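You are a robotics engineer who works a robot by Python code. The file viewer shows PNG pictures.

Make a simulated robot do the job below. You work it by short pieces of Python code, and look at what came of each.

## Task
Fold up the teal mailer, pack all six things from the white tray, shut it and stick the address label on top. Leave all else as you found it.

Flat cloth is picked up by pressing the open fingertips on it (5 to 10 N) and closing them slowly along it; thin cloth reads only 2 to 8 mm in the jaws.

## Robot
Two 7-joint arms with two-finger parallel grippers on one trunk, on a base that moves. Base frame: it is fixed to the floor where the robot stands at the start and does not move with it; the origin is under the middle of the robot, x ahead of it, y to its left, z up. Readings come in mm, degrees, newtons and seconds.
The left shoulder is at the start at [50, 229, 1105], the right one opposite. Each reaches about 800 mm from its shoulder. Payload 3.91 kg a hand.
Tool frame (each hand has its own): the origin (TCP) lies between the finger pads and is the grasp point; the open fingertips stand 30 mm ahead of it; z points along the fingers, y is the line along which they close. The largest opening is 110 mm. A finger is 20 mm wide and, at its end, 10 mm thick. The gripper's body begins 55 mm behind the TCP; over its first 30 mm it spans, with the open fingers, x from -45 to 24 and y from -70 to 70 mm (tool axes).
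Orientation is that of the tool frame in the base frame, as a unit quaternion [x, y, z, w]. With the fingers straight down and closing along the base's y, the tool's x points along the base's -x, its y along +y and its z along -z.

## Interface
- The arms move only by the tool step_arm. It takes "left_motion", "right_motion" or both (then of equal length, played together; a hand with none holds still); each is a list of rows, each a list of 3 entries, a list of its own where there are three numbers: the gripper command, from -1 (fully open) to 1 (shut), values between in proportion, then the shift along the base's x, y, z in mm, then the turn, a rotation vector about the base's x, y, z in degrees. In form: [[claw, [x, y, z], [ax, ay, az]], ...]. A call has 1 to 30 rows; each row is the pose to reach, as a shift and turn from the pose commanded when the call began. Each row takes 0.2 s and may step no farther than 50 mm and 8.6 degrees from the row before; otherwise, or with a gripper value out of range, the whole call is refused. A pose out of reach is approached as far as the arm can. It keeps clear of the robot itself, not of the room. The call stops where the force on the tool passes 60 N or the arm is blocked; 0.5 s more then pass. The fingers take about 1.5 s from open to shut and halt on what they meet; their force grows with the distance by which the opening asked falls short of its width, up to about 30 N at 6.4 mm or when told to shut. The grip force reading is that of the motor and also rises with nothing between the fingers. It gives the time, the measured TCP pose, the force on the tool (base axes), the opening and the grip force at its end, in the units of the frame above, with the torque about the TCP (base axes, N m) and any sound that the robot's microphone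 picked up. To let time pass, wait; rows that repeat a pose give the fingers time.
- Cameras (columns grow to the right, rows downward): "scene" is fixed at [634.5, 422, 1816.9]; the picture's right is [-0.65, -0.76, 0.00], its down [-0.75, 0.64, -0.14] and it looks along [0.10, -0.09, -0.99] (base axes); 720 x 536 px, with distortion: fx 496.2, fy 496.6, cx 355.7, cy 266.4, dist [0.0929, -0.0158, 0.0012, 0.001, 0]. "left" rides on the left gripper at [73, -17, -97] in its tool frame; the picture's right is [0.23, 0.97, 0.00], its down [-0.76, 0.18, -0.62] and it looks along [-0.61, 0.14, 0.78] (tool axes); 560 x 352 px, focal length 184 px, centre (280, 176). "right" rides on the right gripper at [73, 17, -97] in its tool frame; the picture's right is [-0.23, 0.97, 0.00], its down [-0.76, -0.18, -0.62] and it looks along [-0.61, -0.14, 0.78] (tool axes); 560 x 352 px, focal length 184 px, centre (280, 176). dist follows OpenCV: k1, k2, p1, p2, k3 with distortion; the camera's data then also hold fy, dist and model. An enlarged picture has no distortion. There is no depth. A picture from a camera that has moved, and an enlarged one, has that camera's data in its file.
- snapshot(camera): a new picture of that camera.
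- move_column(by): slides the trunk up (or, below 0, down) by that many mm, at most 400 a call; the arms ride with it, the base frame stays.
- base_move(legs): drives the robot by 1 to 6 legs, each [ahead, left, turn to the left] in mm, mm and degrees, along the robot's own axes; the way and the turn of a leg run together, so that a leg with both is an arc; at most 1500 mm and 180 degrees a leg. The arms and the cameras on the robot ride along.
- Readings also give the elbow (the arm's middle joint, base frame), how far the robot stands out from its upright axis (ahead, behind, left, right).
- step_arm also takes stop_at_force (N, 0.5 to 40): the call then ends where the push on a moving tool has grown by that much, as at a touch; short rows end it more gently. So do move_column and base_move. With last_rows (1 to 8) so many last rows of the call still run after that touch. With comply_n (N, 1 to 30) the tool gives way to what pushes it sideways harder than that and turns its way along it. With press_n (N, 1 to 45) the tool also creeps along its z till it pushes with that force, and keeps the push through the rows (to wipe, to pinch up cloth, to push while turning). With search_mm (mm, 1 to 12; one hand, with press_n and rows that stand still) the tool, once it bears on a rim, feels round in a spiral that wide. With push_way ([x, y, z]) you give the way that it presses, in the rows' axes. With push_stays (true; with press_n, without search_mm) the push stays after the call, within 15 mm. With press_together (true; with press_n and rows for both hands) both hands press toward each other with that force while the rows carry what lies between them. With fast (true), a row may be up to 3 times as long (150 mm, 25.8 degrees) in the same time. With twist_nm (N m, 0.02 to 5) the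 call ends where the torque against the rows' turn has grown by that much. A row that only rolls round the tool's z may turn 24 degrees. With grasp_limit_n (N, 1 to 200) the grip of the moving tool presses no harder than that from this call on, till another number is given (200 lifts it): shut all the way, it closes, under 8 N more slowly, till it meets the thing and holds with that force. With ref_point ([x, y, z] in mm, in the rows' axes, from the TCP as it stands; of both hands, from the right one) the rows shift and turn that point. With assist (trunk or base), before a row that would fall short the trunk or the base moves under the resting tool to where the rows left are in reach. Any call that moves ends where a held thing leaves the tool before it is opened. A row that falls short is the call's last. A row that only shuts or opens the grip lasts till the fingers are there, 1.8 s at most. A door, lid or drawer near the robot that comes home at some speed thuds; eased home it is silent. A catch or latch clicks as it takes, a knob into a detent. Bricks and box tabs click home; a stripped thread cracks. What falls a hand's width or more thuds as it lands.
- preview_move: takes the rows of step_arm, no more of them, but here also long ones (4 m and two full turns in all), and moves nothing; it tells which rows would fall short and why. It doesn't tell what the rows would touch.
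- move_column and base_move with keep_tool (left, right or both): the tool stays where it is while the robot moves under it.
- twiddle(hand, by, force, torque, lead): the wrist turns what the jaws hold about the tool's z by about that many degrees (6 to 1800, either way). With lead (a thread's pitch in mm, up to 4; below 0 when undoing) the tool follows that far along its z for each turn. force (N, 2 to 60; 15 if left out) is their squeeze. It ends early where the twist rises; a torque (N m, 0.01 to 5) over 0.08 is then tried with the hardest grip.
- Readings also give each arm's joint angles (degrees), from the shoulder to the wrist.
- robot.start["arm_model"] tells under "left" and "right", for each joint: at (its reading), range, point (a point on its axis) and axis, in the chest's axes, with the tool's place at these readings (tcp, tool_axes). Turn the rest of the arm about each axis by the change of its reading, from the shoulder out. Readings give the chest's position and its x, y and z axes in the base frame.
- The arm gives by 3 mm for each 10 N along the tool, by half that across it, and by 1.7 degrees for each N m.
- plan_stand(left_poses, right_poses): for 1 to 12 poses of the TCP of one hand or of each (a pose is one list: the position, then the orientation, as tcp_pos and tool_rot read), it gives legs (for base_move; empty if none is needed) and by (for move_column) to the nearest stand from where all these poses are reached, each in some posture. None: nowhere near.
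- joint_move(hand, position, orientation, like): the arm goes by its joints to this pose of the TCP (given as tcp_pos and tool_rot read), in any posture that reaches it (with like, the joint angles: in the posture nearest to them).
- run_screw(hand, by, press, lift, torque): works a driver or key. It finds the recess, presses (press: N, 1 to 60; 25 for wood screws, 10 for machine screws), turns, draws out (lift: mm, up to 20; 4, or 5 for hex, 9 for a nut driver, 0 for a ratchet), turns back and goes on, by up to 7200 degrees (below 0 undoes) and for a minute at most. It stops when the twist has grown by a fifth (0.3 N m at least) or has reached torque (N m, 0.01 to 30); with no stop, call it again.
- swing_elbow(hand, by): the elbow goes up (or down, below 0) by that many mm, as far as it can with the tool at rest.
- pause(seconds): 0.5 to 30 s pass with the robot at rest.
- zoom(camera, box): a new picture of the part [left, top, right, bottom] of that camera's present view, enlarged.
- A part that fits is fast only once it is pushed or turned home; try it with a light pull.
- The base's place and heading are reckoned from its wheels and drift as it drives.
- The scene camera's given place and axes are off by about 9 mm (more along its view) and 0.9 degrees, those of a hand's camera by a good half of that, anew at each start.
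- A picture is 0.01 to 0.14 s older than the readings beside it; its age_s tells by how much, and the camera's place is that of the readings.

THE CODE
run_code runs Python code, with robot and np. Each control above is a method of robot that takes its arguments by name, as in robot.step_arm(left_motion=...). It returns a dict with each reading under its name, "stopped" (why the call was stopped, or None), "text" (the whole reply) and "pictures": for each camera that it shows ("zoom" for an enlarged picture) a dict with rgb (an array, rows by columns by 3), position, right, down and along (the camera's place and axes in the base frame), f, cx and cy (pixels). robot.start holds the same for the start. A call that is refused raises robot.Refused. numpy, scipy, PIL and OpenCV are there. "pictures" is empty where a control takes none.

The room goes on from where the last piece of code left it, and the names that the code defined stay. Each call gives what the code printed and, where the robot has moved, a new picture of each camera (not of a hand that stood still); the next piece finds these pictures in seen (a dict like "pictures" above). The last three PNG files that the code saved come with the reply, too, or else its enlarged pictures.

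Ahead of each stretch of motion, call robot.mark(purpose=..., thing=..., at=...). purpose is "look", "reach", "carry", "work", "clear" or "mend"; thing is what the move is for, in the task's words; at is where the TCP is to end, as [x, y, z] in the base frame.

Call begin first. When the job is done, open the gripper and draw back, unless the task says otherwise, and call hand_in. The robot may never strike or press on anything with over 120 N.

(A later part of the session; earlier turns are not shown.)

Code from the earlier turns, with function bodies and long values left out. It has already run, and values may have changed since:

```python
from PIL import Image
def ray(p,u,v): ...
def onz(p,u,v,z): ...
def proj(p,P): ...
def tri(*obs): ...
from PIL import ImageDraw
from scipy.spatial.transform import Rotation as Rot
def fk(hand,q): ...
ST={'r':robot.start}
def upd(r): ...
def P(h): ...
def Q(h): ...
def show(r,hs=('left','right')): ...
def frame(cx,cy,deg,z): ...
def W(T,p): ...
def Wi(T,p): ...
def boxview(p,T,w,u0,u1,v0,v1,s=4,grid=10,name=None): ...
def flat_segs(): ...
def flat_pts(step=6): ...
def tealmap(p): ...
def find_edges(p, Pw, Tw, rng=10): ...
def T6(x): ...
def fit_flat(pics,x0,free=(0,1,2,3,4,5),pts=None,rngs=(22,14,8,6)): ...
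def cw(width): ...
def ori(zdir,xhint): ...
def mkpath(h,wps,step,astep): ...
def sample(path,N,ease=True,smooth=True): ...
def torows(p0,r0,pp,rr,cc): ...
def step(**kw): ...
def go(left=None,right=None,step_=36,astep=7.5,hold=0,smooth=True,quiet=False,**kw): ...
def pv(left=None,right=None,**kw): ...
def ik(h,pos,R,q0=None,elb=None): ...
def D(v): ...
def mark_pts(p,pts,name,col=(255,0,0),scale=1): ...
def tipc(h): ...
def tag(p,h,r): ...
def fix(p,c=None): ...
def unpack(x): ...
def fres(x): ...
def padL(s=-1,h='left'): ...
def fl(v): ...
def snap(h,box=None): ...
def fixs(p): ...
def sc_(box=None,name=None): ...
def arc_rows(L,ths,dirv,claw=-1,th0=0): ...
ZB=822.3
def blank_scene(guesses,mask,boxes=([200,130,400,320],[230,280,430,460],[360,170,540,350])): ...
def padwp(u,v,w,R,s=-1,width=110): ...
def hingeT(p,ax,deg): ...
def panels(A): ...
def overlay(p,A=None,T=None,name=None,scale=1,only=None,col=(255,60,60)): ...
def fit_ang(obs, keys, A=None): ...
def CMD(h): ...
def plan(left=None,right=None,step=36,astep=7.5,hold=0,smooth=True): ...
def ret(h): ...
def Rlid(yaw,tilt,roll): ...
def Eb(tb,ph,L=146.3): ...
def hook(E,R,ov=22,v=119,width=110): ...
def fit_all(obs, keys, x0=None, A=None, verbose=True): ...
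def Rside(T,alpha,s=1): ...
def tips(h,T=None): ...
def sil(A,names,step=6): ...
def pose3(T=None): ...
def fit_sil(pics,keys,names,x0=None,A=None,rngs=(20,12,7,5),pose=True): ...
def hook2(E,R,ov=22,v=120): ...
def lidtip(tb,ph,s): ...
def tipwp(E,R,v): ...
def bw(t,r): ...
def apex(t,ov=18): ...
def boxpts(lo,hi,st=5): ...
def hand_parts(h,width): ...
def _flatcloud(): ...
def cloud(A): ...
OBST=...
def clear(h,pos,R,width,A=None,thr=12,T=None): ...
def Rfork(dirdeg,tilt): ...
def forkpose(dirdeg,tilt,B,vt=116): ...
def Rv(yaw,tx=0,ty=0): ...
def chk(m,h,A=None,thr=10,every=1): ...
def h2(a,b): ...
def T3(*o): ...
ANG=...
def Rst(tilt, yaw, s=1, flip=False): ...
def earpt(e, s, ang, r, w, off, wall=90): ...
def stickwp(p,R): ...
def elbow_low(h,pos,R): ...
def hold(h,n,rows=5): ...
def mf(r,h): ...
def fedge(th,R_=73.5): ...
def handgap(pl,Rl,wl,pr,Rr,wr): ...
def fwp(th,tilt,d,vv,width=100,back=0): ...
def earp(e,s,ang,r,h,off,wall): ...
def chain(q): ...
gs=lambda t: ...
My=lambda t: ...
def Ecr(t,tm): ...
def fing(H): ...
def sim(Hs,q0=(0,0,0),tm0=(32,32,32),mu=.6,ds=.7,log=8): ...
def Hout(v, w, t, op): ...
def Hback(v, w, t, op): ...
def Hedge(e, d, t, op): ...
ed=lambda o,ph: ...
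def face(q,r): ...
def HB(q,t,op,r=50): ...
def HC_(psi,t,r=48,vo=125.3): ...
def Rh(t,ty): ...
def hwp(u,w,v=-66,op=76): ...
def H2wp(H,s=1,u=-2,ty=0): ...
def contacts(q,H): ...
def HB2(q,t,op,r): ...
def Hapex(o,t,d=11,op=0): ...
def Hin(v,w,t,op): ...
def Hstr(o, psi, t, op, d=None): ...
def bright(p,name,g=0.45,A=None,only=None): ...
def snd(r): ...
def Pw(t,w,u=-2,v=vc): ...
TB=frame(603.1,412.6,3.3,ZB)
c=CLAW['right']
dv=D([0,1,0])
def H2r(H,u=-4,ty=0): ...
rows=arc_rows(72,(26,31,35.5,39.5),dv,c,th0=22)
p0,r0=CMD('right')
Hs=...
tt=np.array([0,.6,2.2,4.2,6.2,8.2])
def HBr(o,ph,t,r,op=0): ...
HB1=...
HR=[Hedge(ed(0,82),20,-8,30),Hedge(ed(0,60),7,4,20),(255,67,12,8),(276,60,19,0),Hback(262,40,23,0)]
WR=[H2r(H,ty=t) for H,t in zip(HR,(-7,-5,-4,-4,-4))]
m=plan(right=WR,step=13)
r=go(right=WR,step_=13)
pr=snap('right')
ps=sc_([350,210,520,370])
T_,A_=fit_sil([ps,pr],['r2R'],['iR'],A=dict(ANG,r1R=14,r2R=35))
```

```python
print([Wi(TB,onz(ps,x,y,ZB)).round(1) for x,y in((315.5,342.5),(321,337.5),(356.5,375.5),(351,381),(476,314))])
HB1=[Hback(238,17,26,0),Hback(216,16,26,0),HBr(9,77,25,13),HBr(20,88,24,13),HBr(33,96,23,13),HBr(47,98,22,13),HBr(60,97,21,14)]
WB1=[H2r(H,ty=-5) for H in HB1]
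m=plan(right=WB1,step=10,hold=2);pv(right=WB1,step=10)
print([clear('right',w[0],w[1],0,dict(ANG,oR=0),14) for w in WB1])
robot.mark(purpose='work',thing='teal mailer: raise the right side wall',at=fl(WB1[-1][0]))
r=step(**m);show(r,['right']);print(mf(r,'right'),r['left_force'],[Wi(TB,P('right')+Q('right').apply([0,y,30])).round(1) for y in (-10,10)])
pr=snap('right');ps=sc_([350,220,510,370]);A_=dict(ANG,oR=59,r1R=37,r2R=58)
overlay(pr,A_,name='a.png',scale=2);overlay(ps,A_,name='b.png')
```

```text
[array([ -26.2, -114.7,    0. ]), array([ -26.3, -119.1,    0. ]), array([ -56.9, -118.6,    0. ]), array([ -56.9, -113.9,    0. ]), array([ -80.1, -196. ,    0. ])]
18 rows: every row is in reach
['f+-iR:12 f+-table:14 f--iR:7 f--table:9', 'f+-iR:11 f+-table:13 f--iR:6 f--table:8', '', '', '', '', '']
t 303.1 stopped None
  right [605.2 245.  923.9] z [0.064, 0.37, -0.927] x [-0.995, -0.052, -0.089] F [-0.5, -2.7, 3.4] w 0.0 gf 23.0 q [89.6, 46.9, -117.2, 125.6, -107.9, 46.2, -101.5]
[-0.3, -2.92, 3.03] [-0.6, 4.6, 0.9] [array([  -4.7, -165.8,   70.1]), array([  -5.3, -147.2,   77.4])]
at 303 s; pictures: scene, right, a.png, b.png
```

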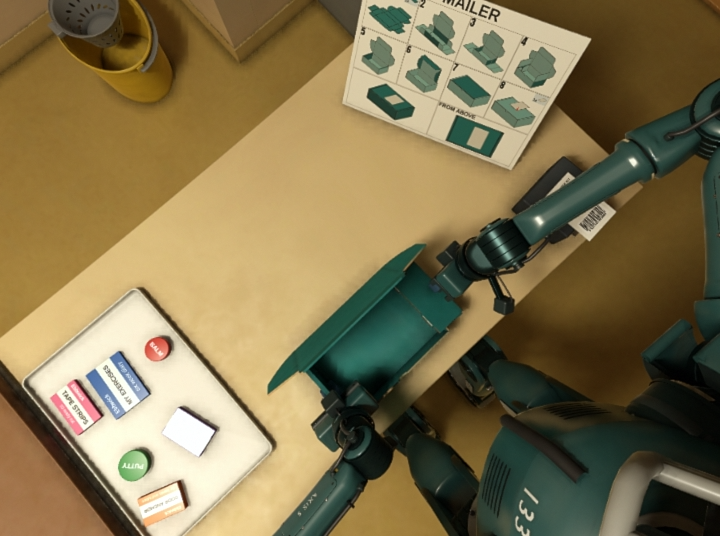

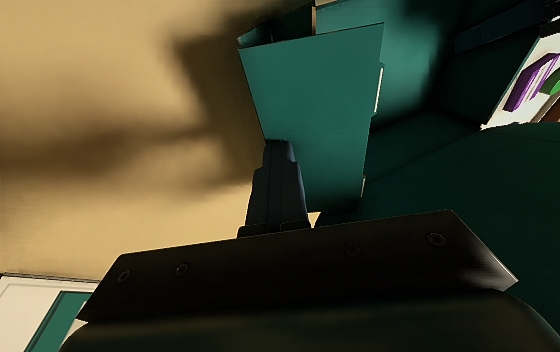

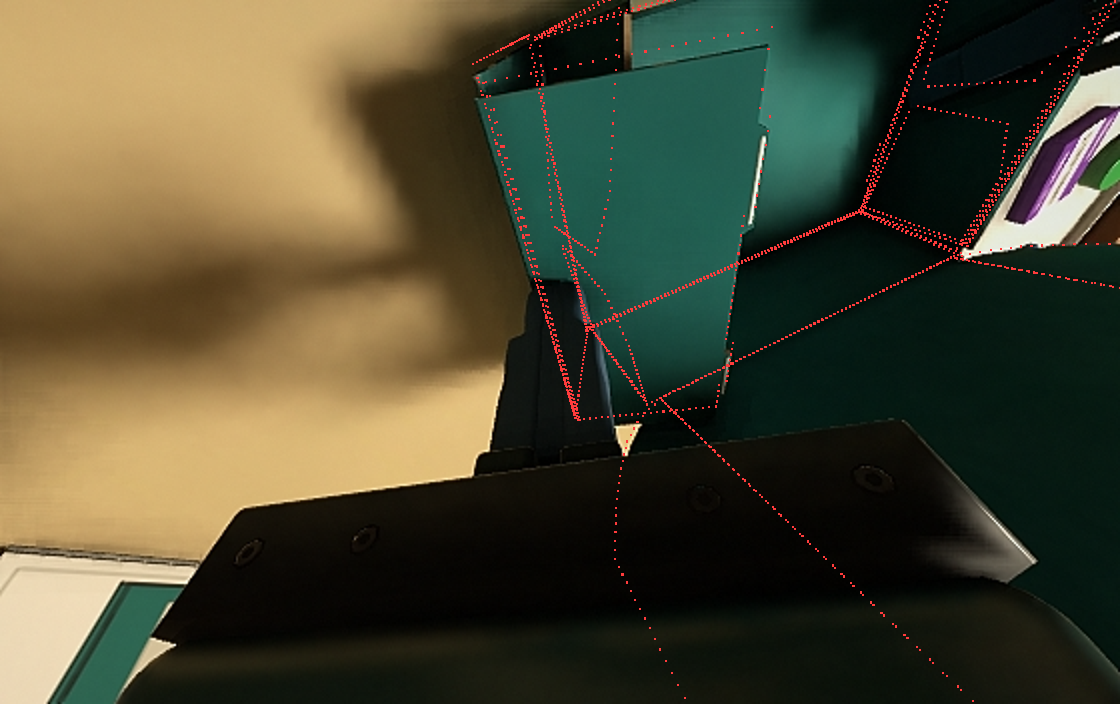

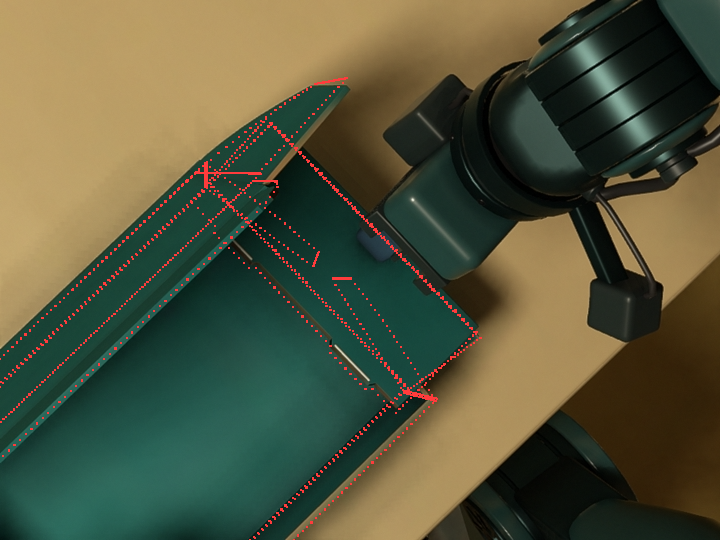

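```python
HB2r=[HBr(72,91,21,14,6),HBr(83,83,21,15,18),HBr(90,75,21,17,30),Hback(88,85,22,42),Hback(77,81,25,48),HC_(184,25,38,126)]
print(np.round(HB2r,1))
qb,tmb=sim([HB1[-1]]+HB2r,q0=(59,36,57),tm0=(60,45,76),ds=1)
WB2=[H2r(H,ty=-6) for H in HB2r];WB2[-1]=(WB2[-1][0],WB2[-1][1],cw(48))
m=plan(right=WB2,step=8,hold=2);print([round((1-x[0])*55,1) for x in m['right_motion']]);pv(right=WB2,step=8)
print([clear('right',w[0],w[1],48,dict(ANG,oR=90,r1R=30,r2R=50),12) for w in WB2[-2:]])
```

```text
[[143.7  76.1  21.    6. ]
 [133.6  76.7  21.   18. ]
 [128.   75.5  21.   30. ]
 [116.7  73.4  22.   42. ]
 [107.8  66.6  25.   48. ]
 [104.   65.1  25.   48.5]]
[144.  76.  21.   6.] q [71. 34. 54.] psi 159 {('c', 0, 0, 1): (np.float64(3.7), 7), ('c', 0, 0, 2): (np.float64(3.7), 0), ('c', 1, 0, 2): (np.float64(3.8), 6), ('c', 1, 1, 2): (np.float64(4.1), 16)}
[134.  77.  21.  18.] q [83. 29. 50.] psi 161 {('c', 1, 0, 2): (np.float64(5.9), 6), ('c', 1, 1, 2): (np.float64(2.3), 16)}
[128.  76.  21.  30.] q [91. 25. 44.] psi 160 {('c', 1, 0, 2): (np.float64(3.4), 6), ('c', 1, 1, 2): (np.float64(1.5), 16)}
[117.  73.  22.  42.] q [91. 30. 53.] psi 173 {('c', 1, 0, 2): (np.float64(3.6), 23)}
[108.  67.  25.  48.] q [90. 33. 60.] psi 183 {('c', 1, 0, 2): (np.float64(3.2), 33)}
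[104.  65.  25.  49.] q [90. 33. 61.] psi 185 {('c', 1, 0, 2): (np.float64(3.0), 37)}
[1.7, 5.0, 12.0, 22.7, 34.1, 42.0, 46.2, 48.0, 48.0, 48.0, 48.0]
9 rows: every row is in reach
['f+-iR:0 f--eFR:1 f--eBR:3 f--oR:7', 'f+-iR:0 f--eFR:1 f--eBR:2 f--oR:3 f--rR:10']
at 303 s; pictures: scene
```

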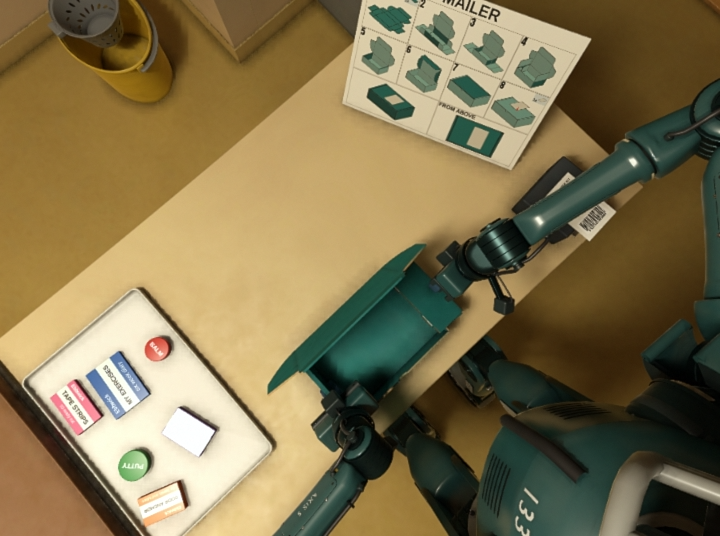

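```python
HB2r=[HBr(72,90,17,15,4),HBr(83,82,16,15,16),HBr(90,74,16,17,28),Hback(88,85,19,40),Hback(77,81,24,48),HC_(184,25,38,126)]
WB2=[H2r(H,ty=-6) for H in HB2r];WB2[-1]=(WB2[-1][0],WB2[-1][1],cw(48))
m=plan(right=WB2,step=5.5,hold=2);print([round((1-x[0])*55,1) for x in m['right_motion']])
r=step(**m,stop_at_force=20);show(r,['right']);print(mf(r,'right'),r['left_force'],padL(-1,'right'),padL(1,'right'))
pr=snap('right');ps=sc_([350,230,510,380]);A_=dict(ANG,oR=89,r1R=36,r2R=59,eFR=89,eBR=89)
overlay(pr,A_,name='a.png',scale=2);overlay(ps,A_,name='b.png')
```

```text
[0.6, 1.7, 2.9, 4.3, 10.6, 17.4, 28.1, 34.1, 40.1, 43.8, 47.5, 48.0, 48.0, 48.0, 48.0]
t 306.3 stopped None
  right [601.7 294.1 915.1] z [0.068, 0.421, -0.905] x [-0.994, -0.054, -0.1] F [1.2, -0.5, 1.4] w 47.3 gf 0.1 q [85.5, 38.9, -115.1, 122.9, -113.9, 44.0, -93.4]
[1.06, 0.08, 1.89] [-0.3, 1.1, -0.1] [  -4.55 -127.25   55.86] [ -6.36 -84.24  75.46]
at 306 s; pictures: scene, right, a.png, b.png
```

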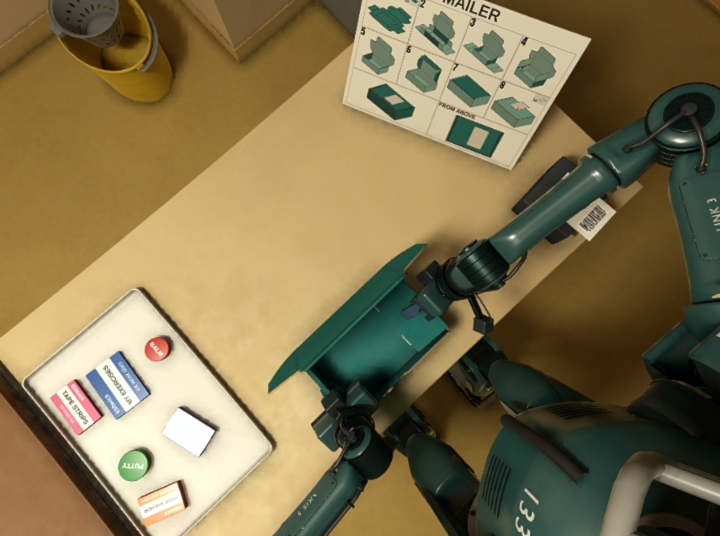

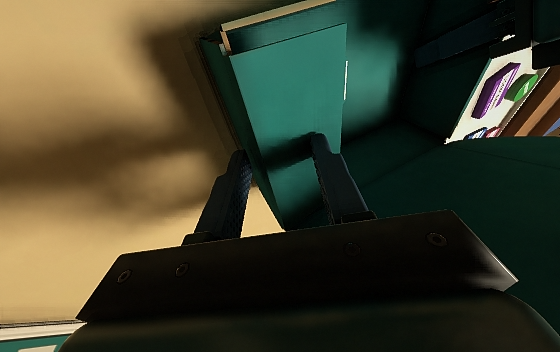

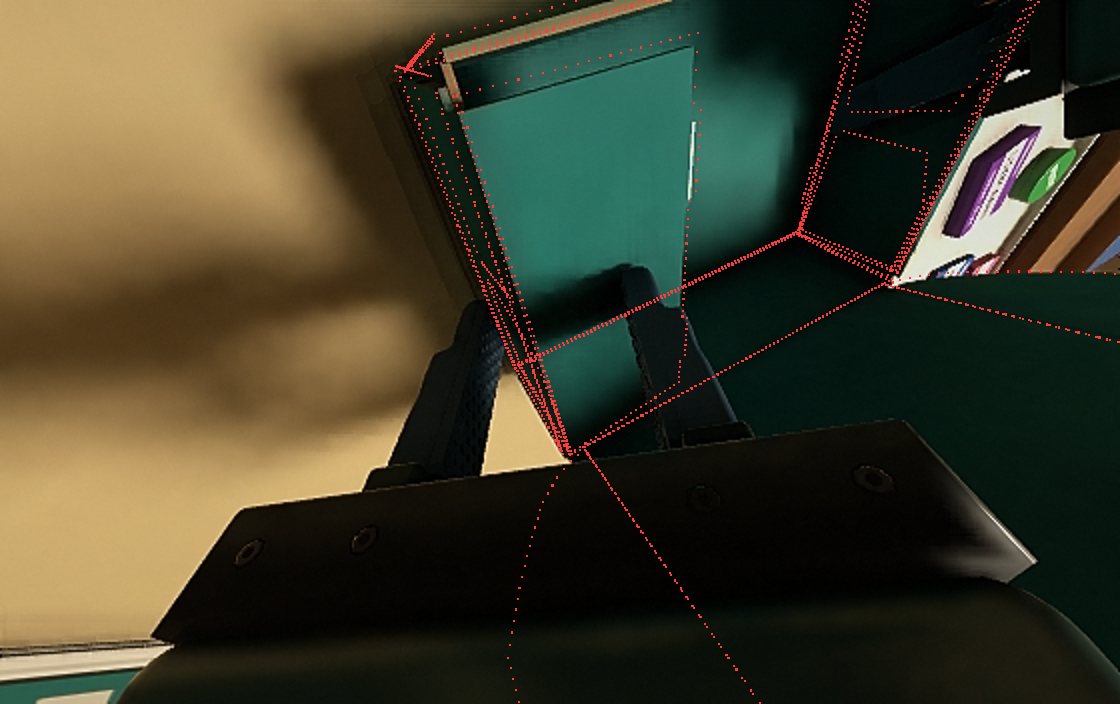

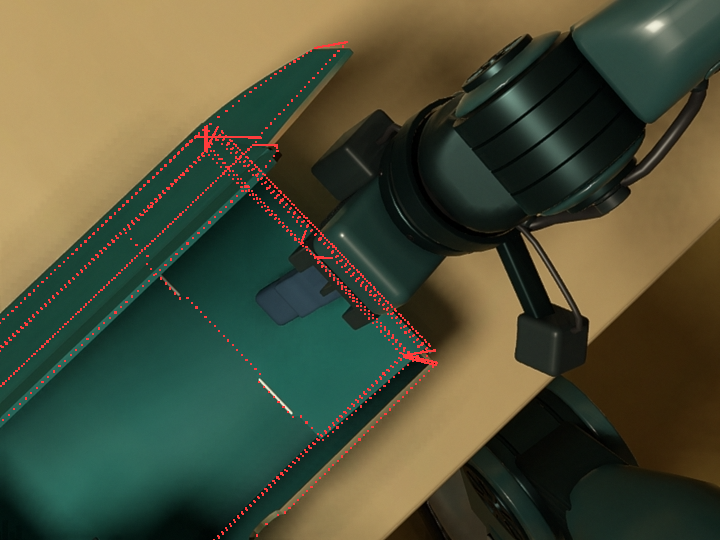

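```python
Hs=np.array([HC_(184,25,38,126),HC_(195,21,40.5,125.6),HC_(210,16,44,125.3),HC_(222,13,45,125.2),HC_(235,10,46,125.2),HC_(250,6,48,125.1),HC_(262,2,50,125),HC_(270,0,52,124.9)])
tys=np.array([-6,-9,-13,-17,-21,-26,-30,-32.]);print(Hs.round(1))
p0,r0=CMD('right');rows=[];ts=[.4,1,1.5,2,2.6,3.2,3.8,4.3,4.7,5.1,5.5,5.9,6.4,7]
for t in ts:
    H=[np.interp(t,range(8),Hs[:,k]) for k in range(4)];ty=np.interp(t,range(8),tys);w=H2r(H,u=-4+t*.4,ty=ty)
    op=48 if H[3]>45 else H[3]
    rows.append([cw(op),fl(w[0]-p0),fl(np.degrees((w[1]*r0.inv()).as_rotvec()))])
    if t in (2,3.8,7): print(t,clear('right',w[0],w[1],op,dict(ANG,oR=90,r1R=60,r2R=120,eFR=90,eBR=90),10),round(handgap(P('left'),Q('left'),9,w[0],w[1],op)))
rows+=[[1]+rows[-1][1:]]*3
print([round((1-x[0])*55,1) for x in rows]);print(robot.preview_move(right_motion=rows)['text'])
robot.mark(purpose='work',thing='teal mailer: fold the right inner wall down and out against the ears',at=fl(w[0]))
r=step(right_motion=rows,stop_at_force=30);show(r);snd(r);print(mf(r,'right'),padL(-1,'right'),padL(1,'right'))
pr=snap('right');bright(pr,'a.png',.5);z=snap('right',[210,165,285,225]);bright(z,'b.png',.45)
```

```text
[[104.   65.1  25.   48.5]
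 [103.   58.6  21.   48.4]
 [103.   48.6  16.   46.4]
 [105.   41.6  13.   41.5]
 [108.2  34.9  10.   34.4]
 [112.9  28.3   6.   24.6]
 [117.3  24.2   2.   15.4]
 [120.6  21.5   0.    8.6]]
2 f--eFR:7 f--eBR:7 f--oR:4 f--iR:7 110
3.8 f--eFR:6 f--eBR:6 f--oR:3 f--rR:9 f--iR:6 104
7 f+-eFR:3 f+-eBR:3 f+-oR:6 f+-rR:1 f+-iR:3 f--eFR:5 f--eBR:6 f--oR:2 f--rR:2 f--iR:6 carriage-eFR:6 carriage-oR:3 carriage-rR:1 carriage-iR:1 body-oR:8 body-rR:7 body-iR:5 101
[48.0, 48.0, 48.0, 48.0, 43.4, 40.1, 35.8, 31.5, 27.6, 23.7, 20.0, 16.3, 12.7, 8.6, 0, 0, 0]
every row is in reach
t 310.0 stopped None
  left [576.9 531.7 857.6] z [0.476, 0.031, -0.879] x [-0.878, -0.048, -0.477] F [1.1, 2.7, 0.2] w 9.4 gf 29.9 q [39.7, 54.7, -89.2, 134.2, 12.2, -81.7, 90.2]
  right [593.  293.1 875.4] z [0.533, 0.03, -0.845] x [-0.844, -0.054, -0.534] F [-3.3, -4.1, 17.6] w 8.5 gf 24.0 q [75.7, 20.1, -121.3, 125.8, -153.5, 84.8, -61.6]
  sounds: []
[-2.58, -4.55, 18.57] [  -0.92 -122.99   27.75] [  -0.95 -114.49   27.73]
at 310 s; pictures: scene, right, a.png, b.png
```

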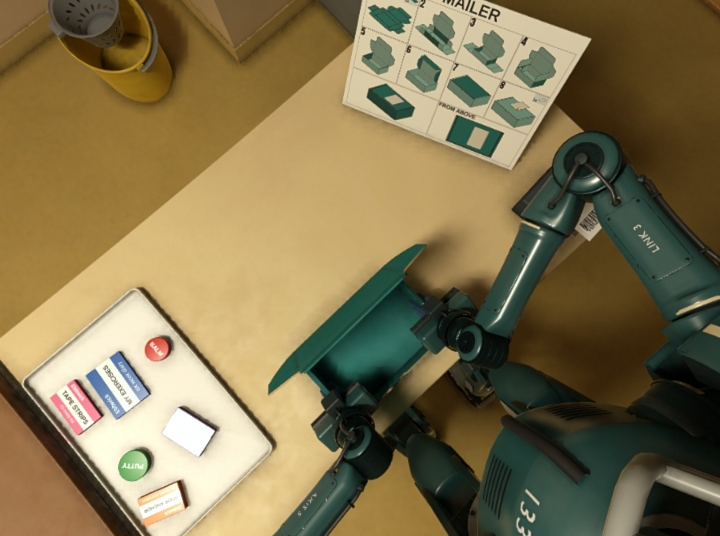

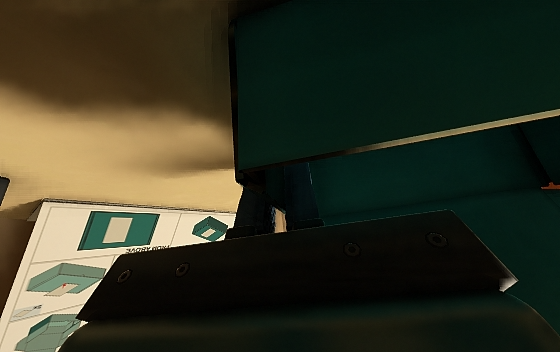

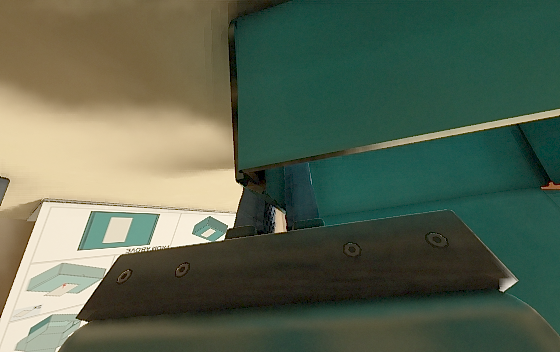

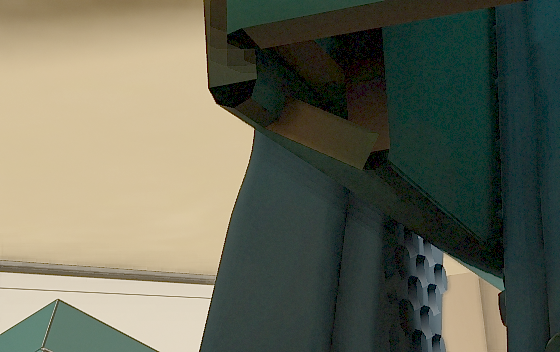

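```python
robot.mark(purpose='work',thing='teal mailer: press the right wall top down till the tabs click',at=fl(P('right')+[0,0,-18]))
r=step(right_motion=[[1,[0,0,-d_],[0,0,0]] for d_ in (1,4,8,11,13,14,14,14,14,14,14,14)],press_n=45,push_way=[0,0,-1],grasp_limit_n=10);show(r);snd(r);print(mf(r,'right'),padL(-1,'right'),padL(1,'right'),r['right_wrist_torque'])
z=snap('right',[210,165,285,225]);bright(z,'b.png',.45)
```

```text
t 312.6 stopped None
  left [576.5 534.  857.6] z [0.476, 0.031, -0.879] x [-0.877, -0.05, -0.477] F [1.0, 2.9, -0.2] w 9.4 gf 30.3 q [39.7, 54.7, -89.2, 134.2, 12.3, -81.7, 90.3]
  right [592.5 294.5 857.7] z [0.502, 0.027, -0.865] x [-0.863, -0.053, -0.502] F [-1.4, -7.7, 45.0] w 9.6 gf 9.0 q [74.2, 20.0, -121.9, 122.9, -153.1, 81.9, -62.4]
  SOUND heard click, click
  sounds: ['heard: click, click']
[-1.57, -7.95, 45.12] [  -2.3  -122.16    9.48] [  -2.32 -112.56    9.44] [-0.29, 1.51, -0.02]
at 313 s; pictures: scene, right, b.png
```

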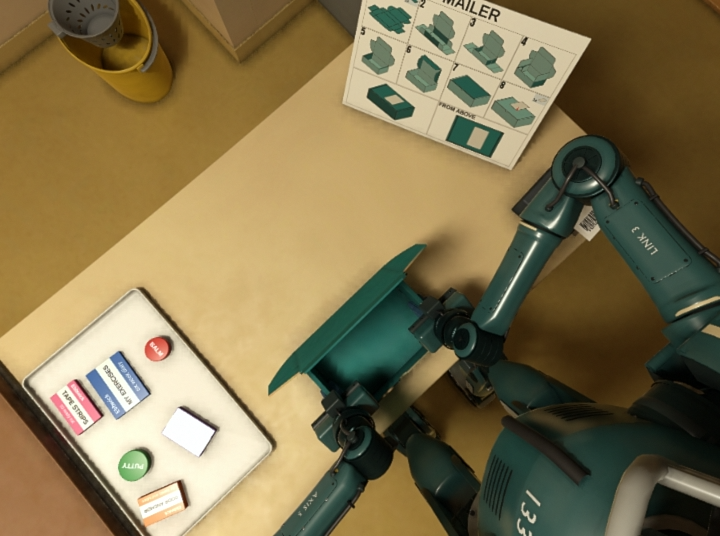

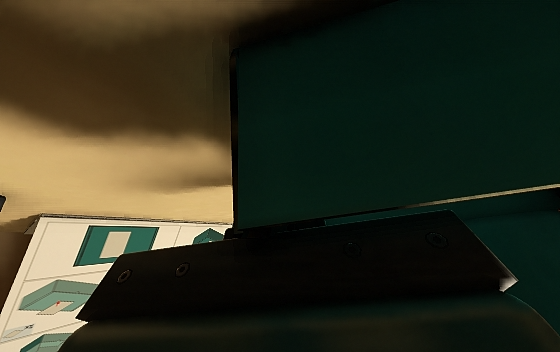

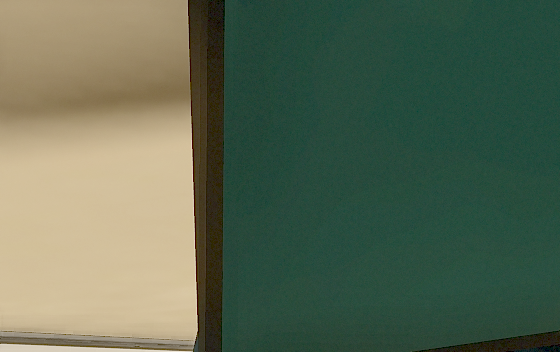

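```python
ANG.update(oR=90,r1R=88,r2R=92,eFR=90,eBR=90)
def Rg(yaw,pitch):  # camera toward 'yaw', hand leaning toward the camera side
    c=np.array([np.cos(np.radians(yaw)),np.sin(np.radians(yaw)),0]);t=np.radians(pitch)
    return ori(-c*np.sin(t)+[0,0,-np.cos(t)],c)
IT=dict(diary=dict(c=(857,833.5),yaw=178.4,w=72,l=103,h=10.5),tape=dict(c=(874,914),yaw=178,w=52,l=88,h=13.5),loop=dict(c=(701,785),yaw=198.2,w=54,l=83,h=16.5),
        anchor=dict(c=(632.5,894),yaw=251.8,w=49,l=73,h=17),putty=dict(c=(720,894),yaw=215,w=50,l=50,h=17),balm=dict(c=(862,737),yaw=183,w=40,l=40,h=19.5))
ZT=823.5
def gpose(n,pitch=15,dz=0):
    it=IT[n];R=Rg(it['yaw'],pitch);return np.array([*it['c'],ZT+4.5+dz])-R.apply([0,0,30]),R
poses=[]
for n in IT:
    p,R=gpose(n);poses.append(fl(p)+list(map(float,R.as_quat())))
for u,v,w in((20,50,5),(30,-55,5),(-35,-55,5),(0,0,110)):
    R=Rg(183,15);poses.append(fl(W(TB,[u,v,w])-R.apply([0,0,30]))+list(map(float,R.as_quat())))
print(robot.plan_stand(left_poses=poses)['text'])
Rl=Q('left');Pl=P('left');Rr=Q('right');Pr=P('right')
wl=[(Pl+[0,0,3],Rl,cw(22)),(Pl+[6,0,40],Rg(183,22),cw(34)),(Pl+[20,5,100],Rg(183,15),cw(60)),(Pl+[50,50,125],Rg(181,15),cw(88))]
wr=[(Pr+[0,0,3],Rr,cw(22)),(Pr+[6,0,40],Rg(183,22),cw(34)),(Pr+[18,-15,105],Rg(183,15),cw(40)),(np.array([600,-10,990]),Rg(183,15),cw(40))]
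m=plan(left=wl,right=wr,step=30);chk(m,'left',thr=8);chk(m,'right',thr=8);pv(left=wl,right=wr,step=30)
```

```text
legs: [[0.0, 150.0, 0.0], [0.0, 0.0, -15.0]]
by: -200.0
  row 0 f+-base:4 f+-eFL:5 f+-eBL:5 f+-oL:2 f+-rL:1 f+-iL:6 f+-table:6 f--base:4 f--eFL:1 f--eBL:2 f--oL:1 f--rL:0 f--iL:1 f--table:6 carriage-eFL:1 carriage-oL:0 carriage-rL:1 carriage-iL:1 body-eFL:4 body-oL:1 body-rL:1 body-iL:3
  row 1 f+-base:7 f+-oL:5 f+-rL:4 f+-table:7 f--base:5 f--eFL:2 f--eBL:3 f--oL:5 f--rL:0 f--iL:1 f--table:7 carriage-eFL:1 carriage-oL:3 carriage-rL:1 carriage-iL:1 body-eFL:4 body-oL:1 body-rL:2 body-iL:3
  row 2 f+-rL:8 f--base:6 f--eFL:5 f--eBL:6 f--rL:3 f--iL:4 carriage-eFL:4 carriage-oL:7 carriage-rL:2 carriage-iL:2 body-eFL:5 body-oL:2 body-rL:3 body-iL:3
  row 3 f--rL:6 f--iL:7 carriage-eFL:7 carriage-rL:4 carriage-iL:5 body-oL:5 body-rL:6 body-iL:5
  row 13 body-tuck:6
  row 14 body-lid:3 body-tuck:1 body-dL:7
  row 15 body-lid:2 body-tuck:0
  row 16 body-lid:2 body-tuck:1 body-dL:7
  row 0 f+-base:5 f+-eFR:6 f+-eBR:6 f+-rR:4 f+-iR:5 f+-table:7 f--base:5 f--eFR:2 f--eBR:2 f--oR:1 f--rR:1 f--iR:3 f--table:7 carriage-eFR:0 carriage-oR:1 carriage-rR:1 carriage-iR:1 body-eFR:3 body-oR:2 body-rR:1 body-iR:1
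  row 1 f+-base:8 f--oR:6 f--rR:5 carriage-eFR:7 carriage-oR:4 carriage-rR:3 body-eFR:5 body-oR:3 body-rR:3 body-iR:2
17 rows: every row is in reach
at 313 s; pictures: scene
```

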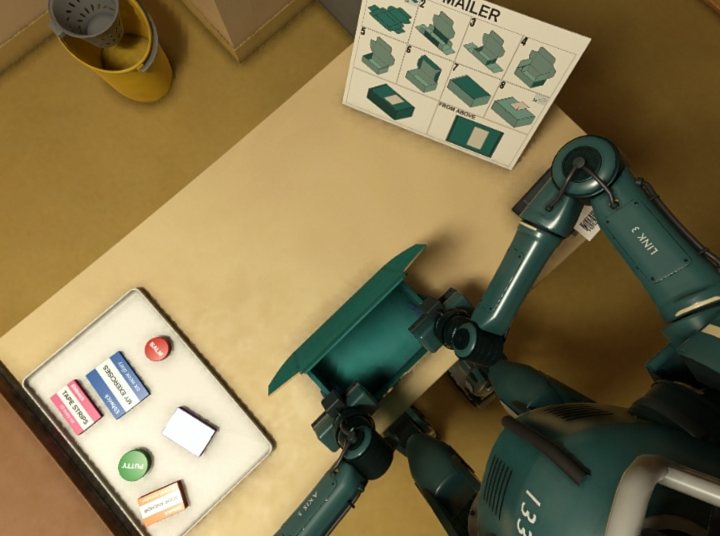

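```python
for dy,pitch in ((180,15),(220,15),(180,22),(220,22)):
    poses=[]
    for n in IT:
        p,R=gpose(n,pitch);poses.append(fl(p-[0,dy,0])+list(map(float,R.as_quat())))
    for u,v,w in((20,50,5),(30,-55,5),(-35,-55,5),(0,0,110)):
        R=Rg(183,15);poses.append(fl(W(TB,[u,v,w])-R.apply([0,0,30])-[0,dy,0])+list(map(float,R.as_quat())))
    print(dy,pitch,robot.plan_stand(left_poses=poses)['text'].replace('\n',' '))
    p,R=gpose('tape',pitch);p0,r0=CMD('left')
    print('   ',robot.preview_move(left_motion=[[0,fl(p-[0,dy,0]-p0),fl(np.degrees((R*r0.inv()).as_rotvec()))]])['text'])
```

```text
180 15 legs: [[0.0, 0.0, -15.0]] by: -200.0
    every row is in reach
220 15 legs: [[0.0, 0.0, -15.0]] by: -200.0
    every row is in reach
180 22 legs: [[0.0, 0.0, -15.0]] by: -200.0
    every row is in reach
220 22 legs: [[0.0, 0.0, -15.0]] by: -200.0
    every row is in reach
at 313 s; pictures: scene
```

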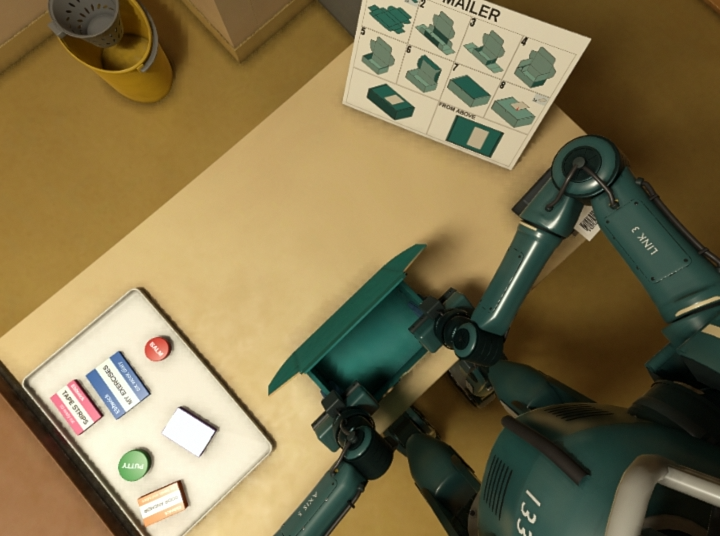

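```python
wl=[(Pl+[0,0,3],Rl,cw(22)),(Pl+[5,0,40],Rg(183,24),cw(34)),(Pl+[10,8,95],Rg(183,19),cw(60)),(Pl+[22,70,112],Rg(181,16),cw(86))]
m=plan(left=wl,right=wr,step=30);print(robot.preview_move(**m)['text'])
p0,r0=CMD('left');print([clear('left',p0+x[1],Rot.from_rotvec(np.radians(x[2]))*r0,60,ANG,12) for x in m['left_motion'][6:]])
# let the fingers open before the hands rise
first={h:[[cw(20),fl(P(h)-CMD(h)[0]),fl(np.degrees((Q(h)*CMD(h)[1].inv()).as_rotvec()))]] for h in('left','right')}
for h in('left','right'): m[h+'_motion']=first[h]+[[min(x[0],cw(20)),x[1],x[2]] for x in m[h+'_motion']]
print([round(x[1][2],1) for x in m['right_motion']])
m['right_motion']=[[x[0],[x[1][0],x[1][1],max(x[1][2],first['right'][0][1][2])],x[2]] for x in m['right_motion']]
robot.mark(purpose='clear',thing='teal mailer',at=fl(wl[-1][0]))
r=step(**m,grasp_limit_n=200);show(r);snd(r)
pr=snap('right');pl=snap('left');ps=sc_([250,220,480,440]);overlay(ps,name='a.png')
```

```text
every row is in reach
['', '', '', '', '', '', '', '', '', '', '']
[11.9, 12.3, 15.4, 44.0, 75.6, 106.5, 118.8, 124.1, 128.6, 132.5, 135.8, 138.5, 140.6, 142.2, 143.4, 144.0, 144.2, 144.2]
t 317.5 stopped None
  left [598.9 602.1 969.8] z [0.267, 0.002, -0.964] x [-0.963, -0.018, -0.267] F [-0.3, 1.0, 0.5] w 86.3 gf 0.0 q [55.4, 72.9, -72.3, 139.7, 57.3, -81.2, 68.3]
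  right [596.3 -12.1 987.1] z [0.246, 0.011, -0.969] x [-0.968, -0.055, -0.246] F [-0.4, 1.0, 0.5] w 40.1 gf 0.1 q [96.2, 93.3, -109.7, 133.2, -108.8, 69.4, -140.2]
  sounds: []
at 318 s; pictures: scene, right, left, a.png
```

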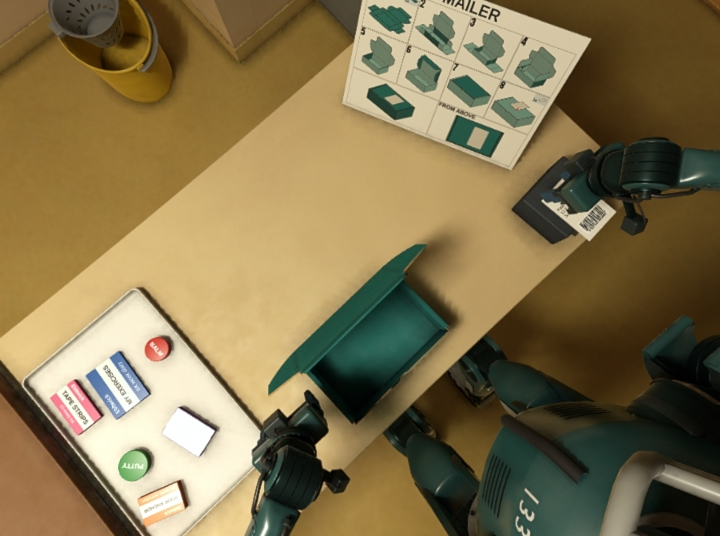

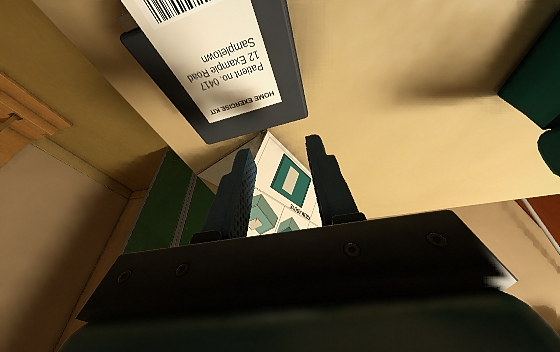

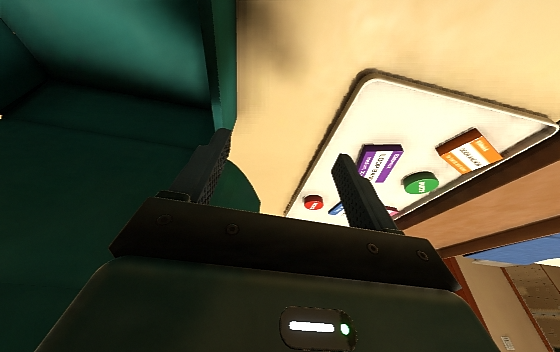

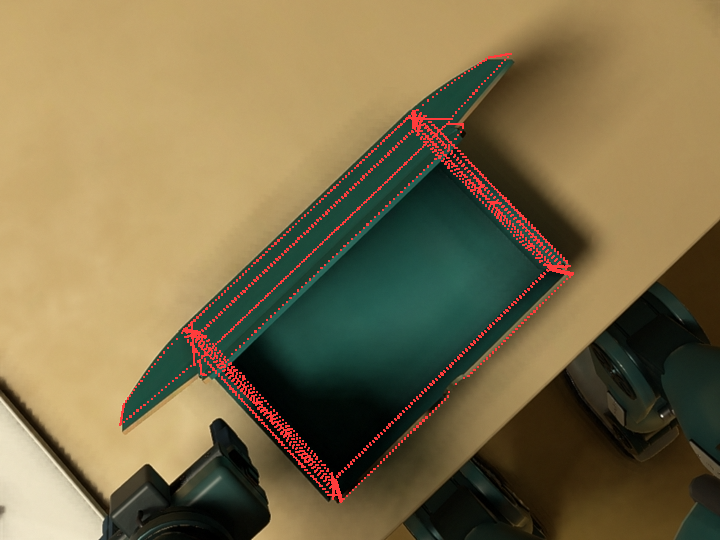

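```python
LAB_r=snap('right');LAB_rz=snap('right',[110,0,330,150]);Image.fromarray(LAB_rz['rgb']).save('a.png')
LAB_s=sc_([500,140,640,260],'b.png')
cz=sc_([335,0,600,180],'c.png')
```

```text
at 318 s; pictures: a.png, b.png, c.png
```

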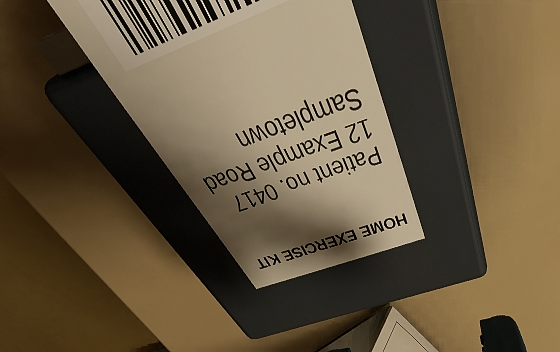

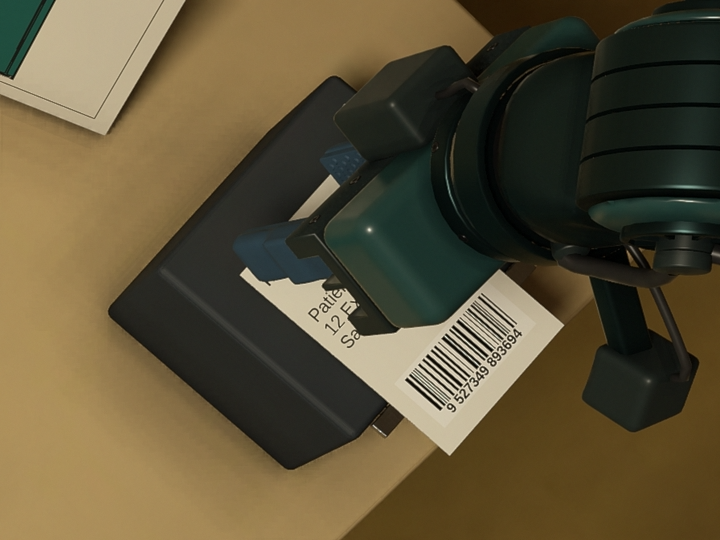

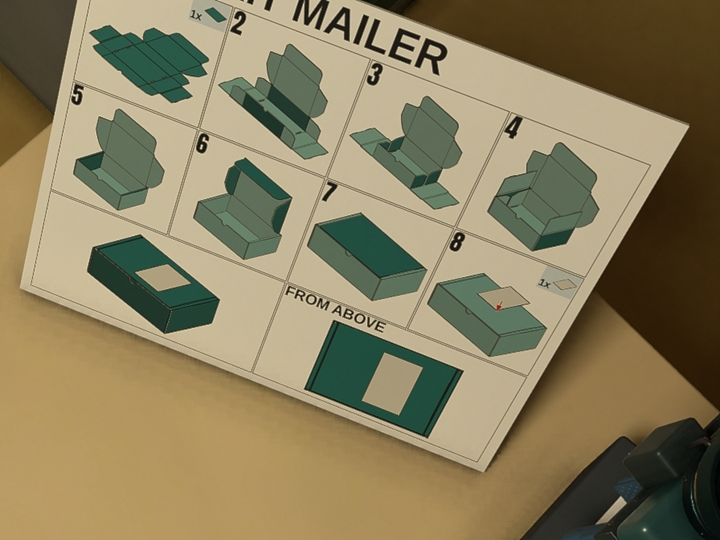

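```python
TL=snap('left',[280,60,560,290]);Image.fromarray(TL['rgb']).save('a.png')
TS=sc_([0,270,290,536],'b.png')
Image.fromarray(pl['rgb']).resize((1120,704),Image.BICUBIC).save('c.png')
```

```text
at 318 s; pictures: a.png, b.png, c.png
```

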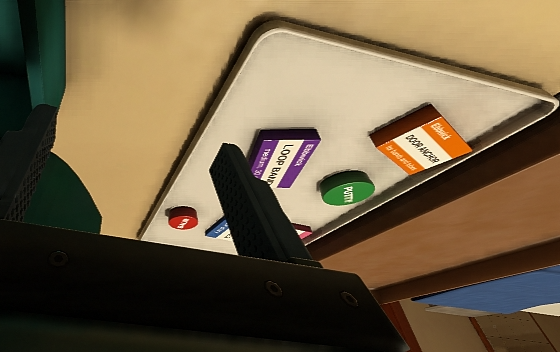

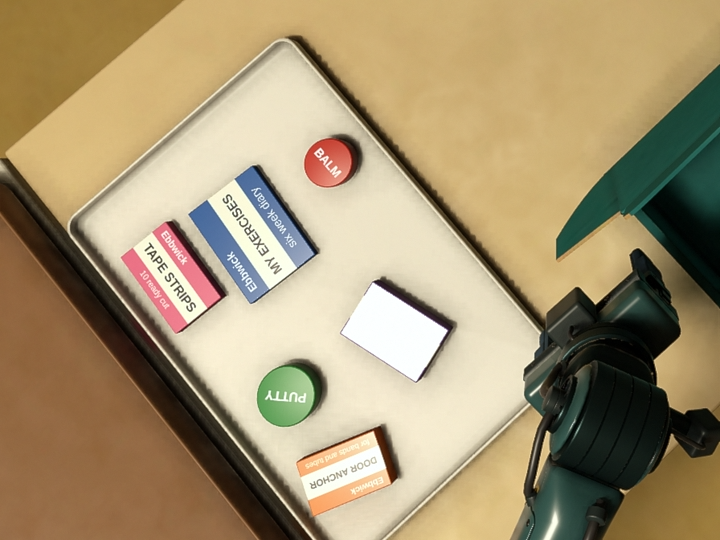

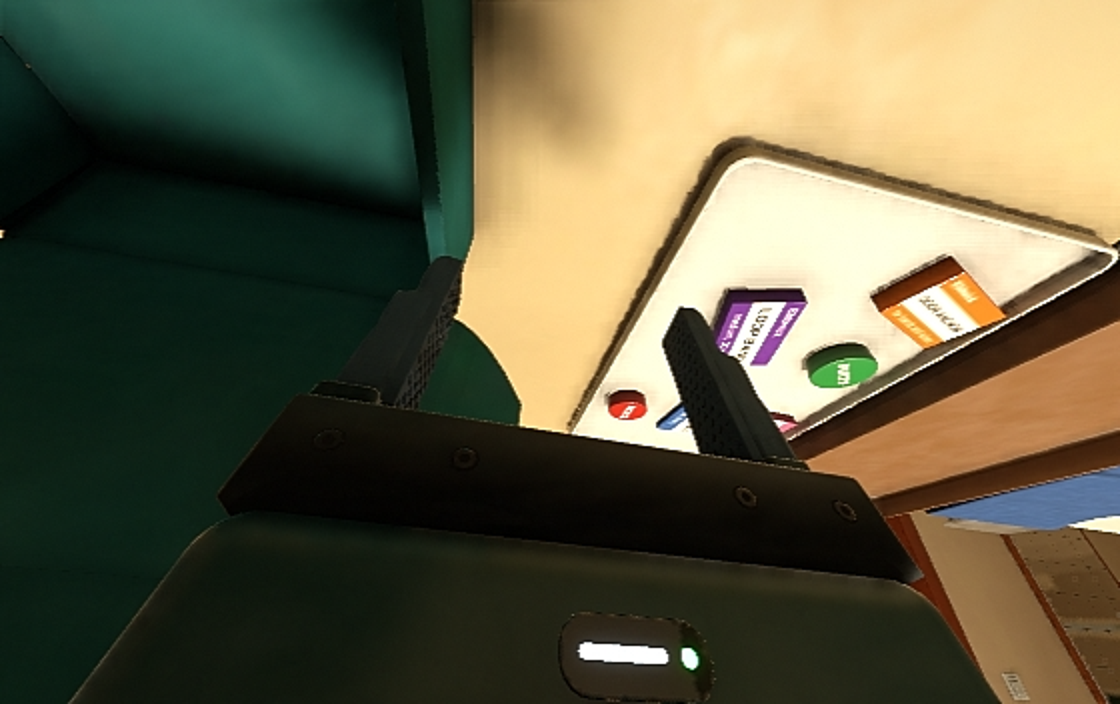

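```python
def plane(p,a,b):
    o,d1=ray(p,*a);_,d2=ray(p,*b);n=np.cross(d1,d2);n/=np.linalg.norm(n);return n,n@o
def line2(P1,P2):
    out=[]
    for x in (500,750,1000):
        out.append(np.linalg.solve(np.array([P1[0],P2[0],[1,0,0]]),[P1[1],P2[1],x]).round(0))
    return out
L1=line2(plane(TS,(0,213),(275,540)),plane(pl,(805/2,458/2),(1120/2,297/2)));print('lower rail top edge',L1)
L0=line2(plane(TS,(0,183),(303,540)),plane(pl,(790/2,441/2),(1120/2,262/2)));print('lower rail bottom edge',L0)
a,b=L1[0],L1[2];n=np.cross(b-a,[0,0,1]);n/=np.linalg.norm(n)
print('top rail',line2((n,n@a),plane(pl,(872/2,497/2),(1120/2,432/2))),line2((n,n@a),plane(pl,(885/2,515/2),(1120/2,465/2))))
print(pl['position'],ST['r']['left_elbow'],ST['r']['stands out'])
Image.fromarray(robot.start['pictures']['left']['rgb']).save('a.png')
```

```text
lower rail top edge [array([500., 965., 845.]), array([750., 975., 855.]), array([1000.,  985.,  864.])]
lower rail bottom edge [array([500., 953., 833.]), array([750., 970., 832.]), array([1000.,  986.,  831.])]
top rail [array([500., 965., 927.]), array([750., 975., 924.]), array([1000.,  985.,  920.])] [array([500., 965., 945.]), array([750., 975., 942.]), array([1000.,  985.,  939.])]
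[ 496.38  578.86 1046.02] [404.8, 867.0, 1170.9] [365.0, 295.0, 581.0, 603.0]
at 318 s; pictures: a.png
```

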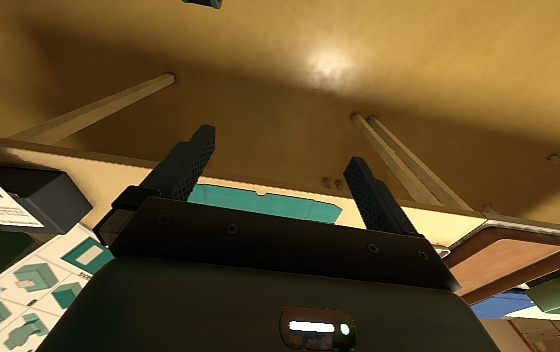

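```python
OBST['cart']=([400,960,700],[1100,1300,868])
dy=170;p0,r0=CMD('left')
def pvp(p,R): return robot.preview_move(left_motion=[[0,fl(p-[0,dy,0]-p0),fl(np.degrees((R*r0.inv()).as_rotvec()))]])['text'][:150]
for n in IT:
    p,R=gpose(n,15);print(n,pvp(p,R),'|',pvp(p+[0,0,90],R))
for u,v,w in((20,50,5),(30,-55,5),(-35,-55,5),(-10,-55,105),(-10,50,105),(-10,160,110)):
    R=Rg(183,15);print(u,v,w,pvp(W(TB,[u,v,w])-R.apply([0,0,30]),R))
```

```text
diary every row is in reach | every row is in reach
tape every row is in reach | every row is in reach
loop every row is in reach | every row is in reach
anchor every row is in reach | every row is in reach
putty every row is in reach | every row is in reach
balm every row is in reach | every row is in reach
20 50 5 every row is in reach
30 -55 5 every row is in reach
-35 -55 5 every row is in reach
-10 -55 105 every row is in reach
-10 50 105 every row is in reach
-10 160 110 every row is in reach
at 318 s; pictures: scene
```

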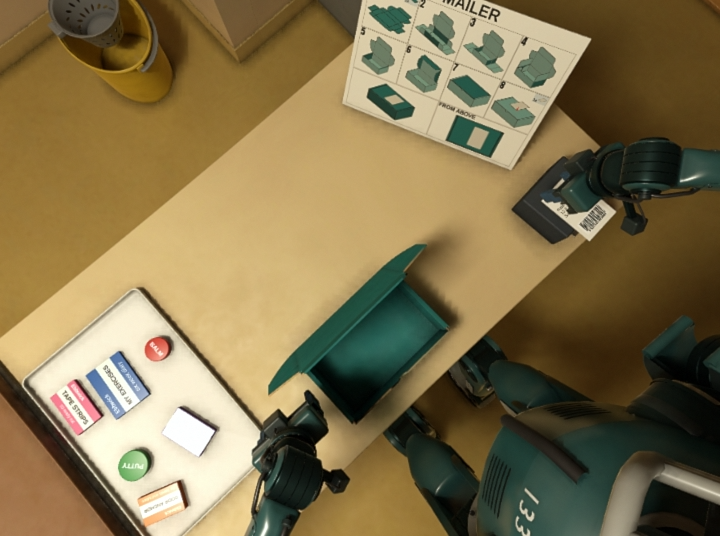

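```python
CS=dict(diary=[(255,166),(189,214),(252,303),(316,255)],tape=[(170,221),(121,257),(176,334),(222,298)],loop=[(373,281),(340,335),(416,382),(449,329)],anchor=[(374,430),(297,461),(313,517),(391,486)],putty=[(286,397)],balm=[(328,163)])
CW={n:np.array([onz(TS,x,y,ZT+IT[n]['h']) for x,y in c]) for n,c in CS.items()}
for n,c in CW.items(): print(n,c.mean(0).round(1),c[:,:2].round(0).tolist())
robot.mark(purpose='reach',thing='the six things in the white tray',at=fl(P('left')+[0,170,0]))
r=robot.base_move(legs=[[0,170,0]]);upd(r);show(r);print(r['robot x, y, heading'],r['chest position'])
pl=snap('left');pr=snap('right')
def drawpts(p,pts,name,scale=2):
    im=Image.fromarray(p['rgb']).resize((p['rgb'].shape[1]*scale,p['rgb'].shape[0]*scale),Image.BICUBIC);d=ImageDraw.Draw(im)
    for u,v in (proj(p,np.array(pts))+.5)*scale-.5: d.ellipse([u-2,v-2,u+2,v+2],fill=(0,255,255))
    im.save(name)
drawpts(pl,np.vstack(list(CW.values())),'a.png');overlay(pr,name='b.png',scale=2)
```

```text
diary [856.7 833.3 834. ] [[906.0, 794.0], [911.0, 868.0], [807.0, 871.0], [803.0, 800.0]]
tape [873.  912.9 837. ] [[916.0, 884.0], [919.0, 939.0], [829.0, 940.0], [828.0, 889.0]]
loop [700.4 783.7 840. ] [[749.0, 771.0], [730.0, 824.0], [652.0, 796.0], [670.0, 744.0]]
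anchor [631.9 894.1 840.5] [[644.0, 850.0], [668.0, 920.0], [620.0, 938.0], [596.0, 868.0]]
putty [718.6 894.3 840.5] [[719.0, 894.0]]
balm [861.6 736.9 843. ] [[862.0, 737.0]]
t 319.9 stopped None
  left [598.3 768.5 968.4] z [0.267, 0.003, -0.964] x [-0.963, -0.022, -0.267] F [0.3, -0.3, 0.2] w 86.3 gf 0.0 q [55.4, 72.9, -72.3, 139.7, 57.4, -81.2, 68.3]
  right [598.7 153.2 984.8] z [0.248, 0.013, -0.969] x [-0.967, -0.059, -0.248] F [-0.1, -1.1, -0.8] w 40.1 gf 0.0 q [96.2, 93.2, -109.7, 133.0, -108.9, 69.3, -140.2]
[262.4, 509.0, 0.3] [262.7, 512.9, 1228.4]
at 320 s; pictures: scene, right, left, a.png, b.png
```

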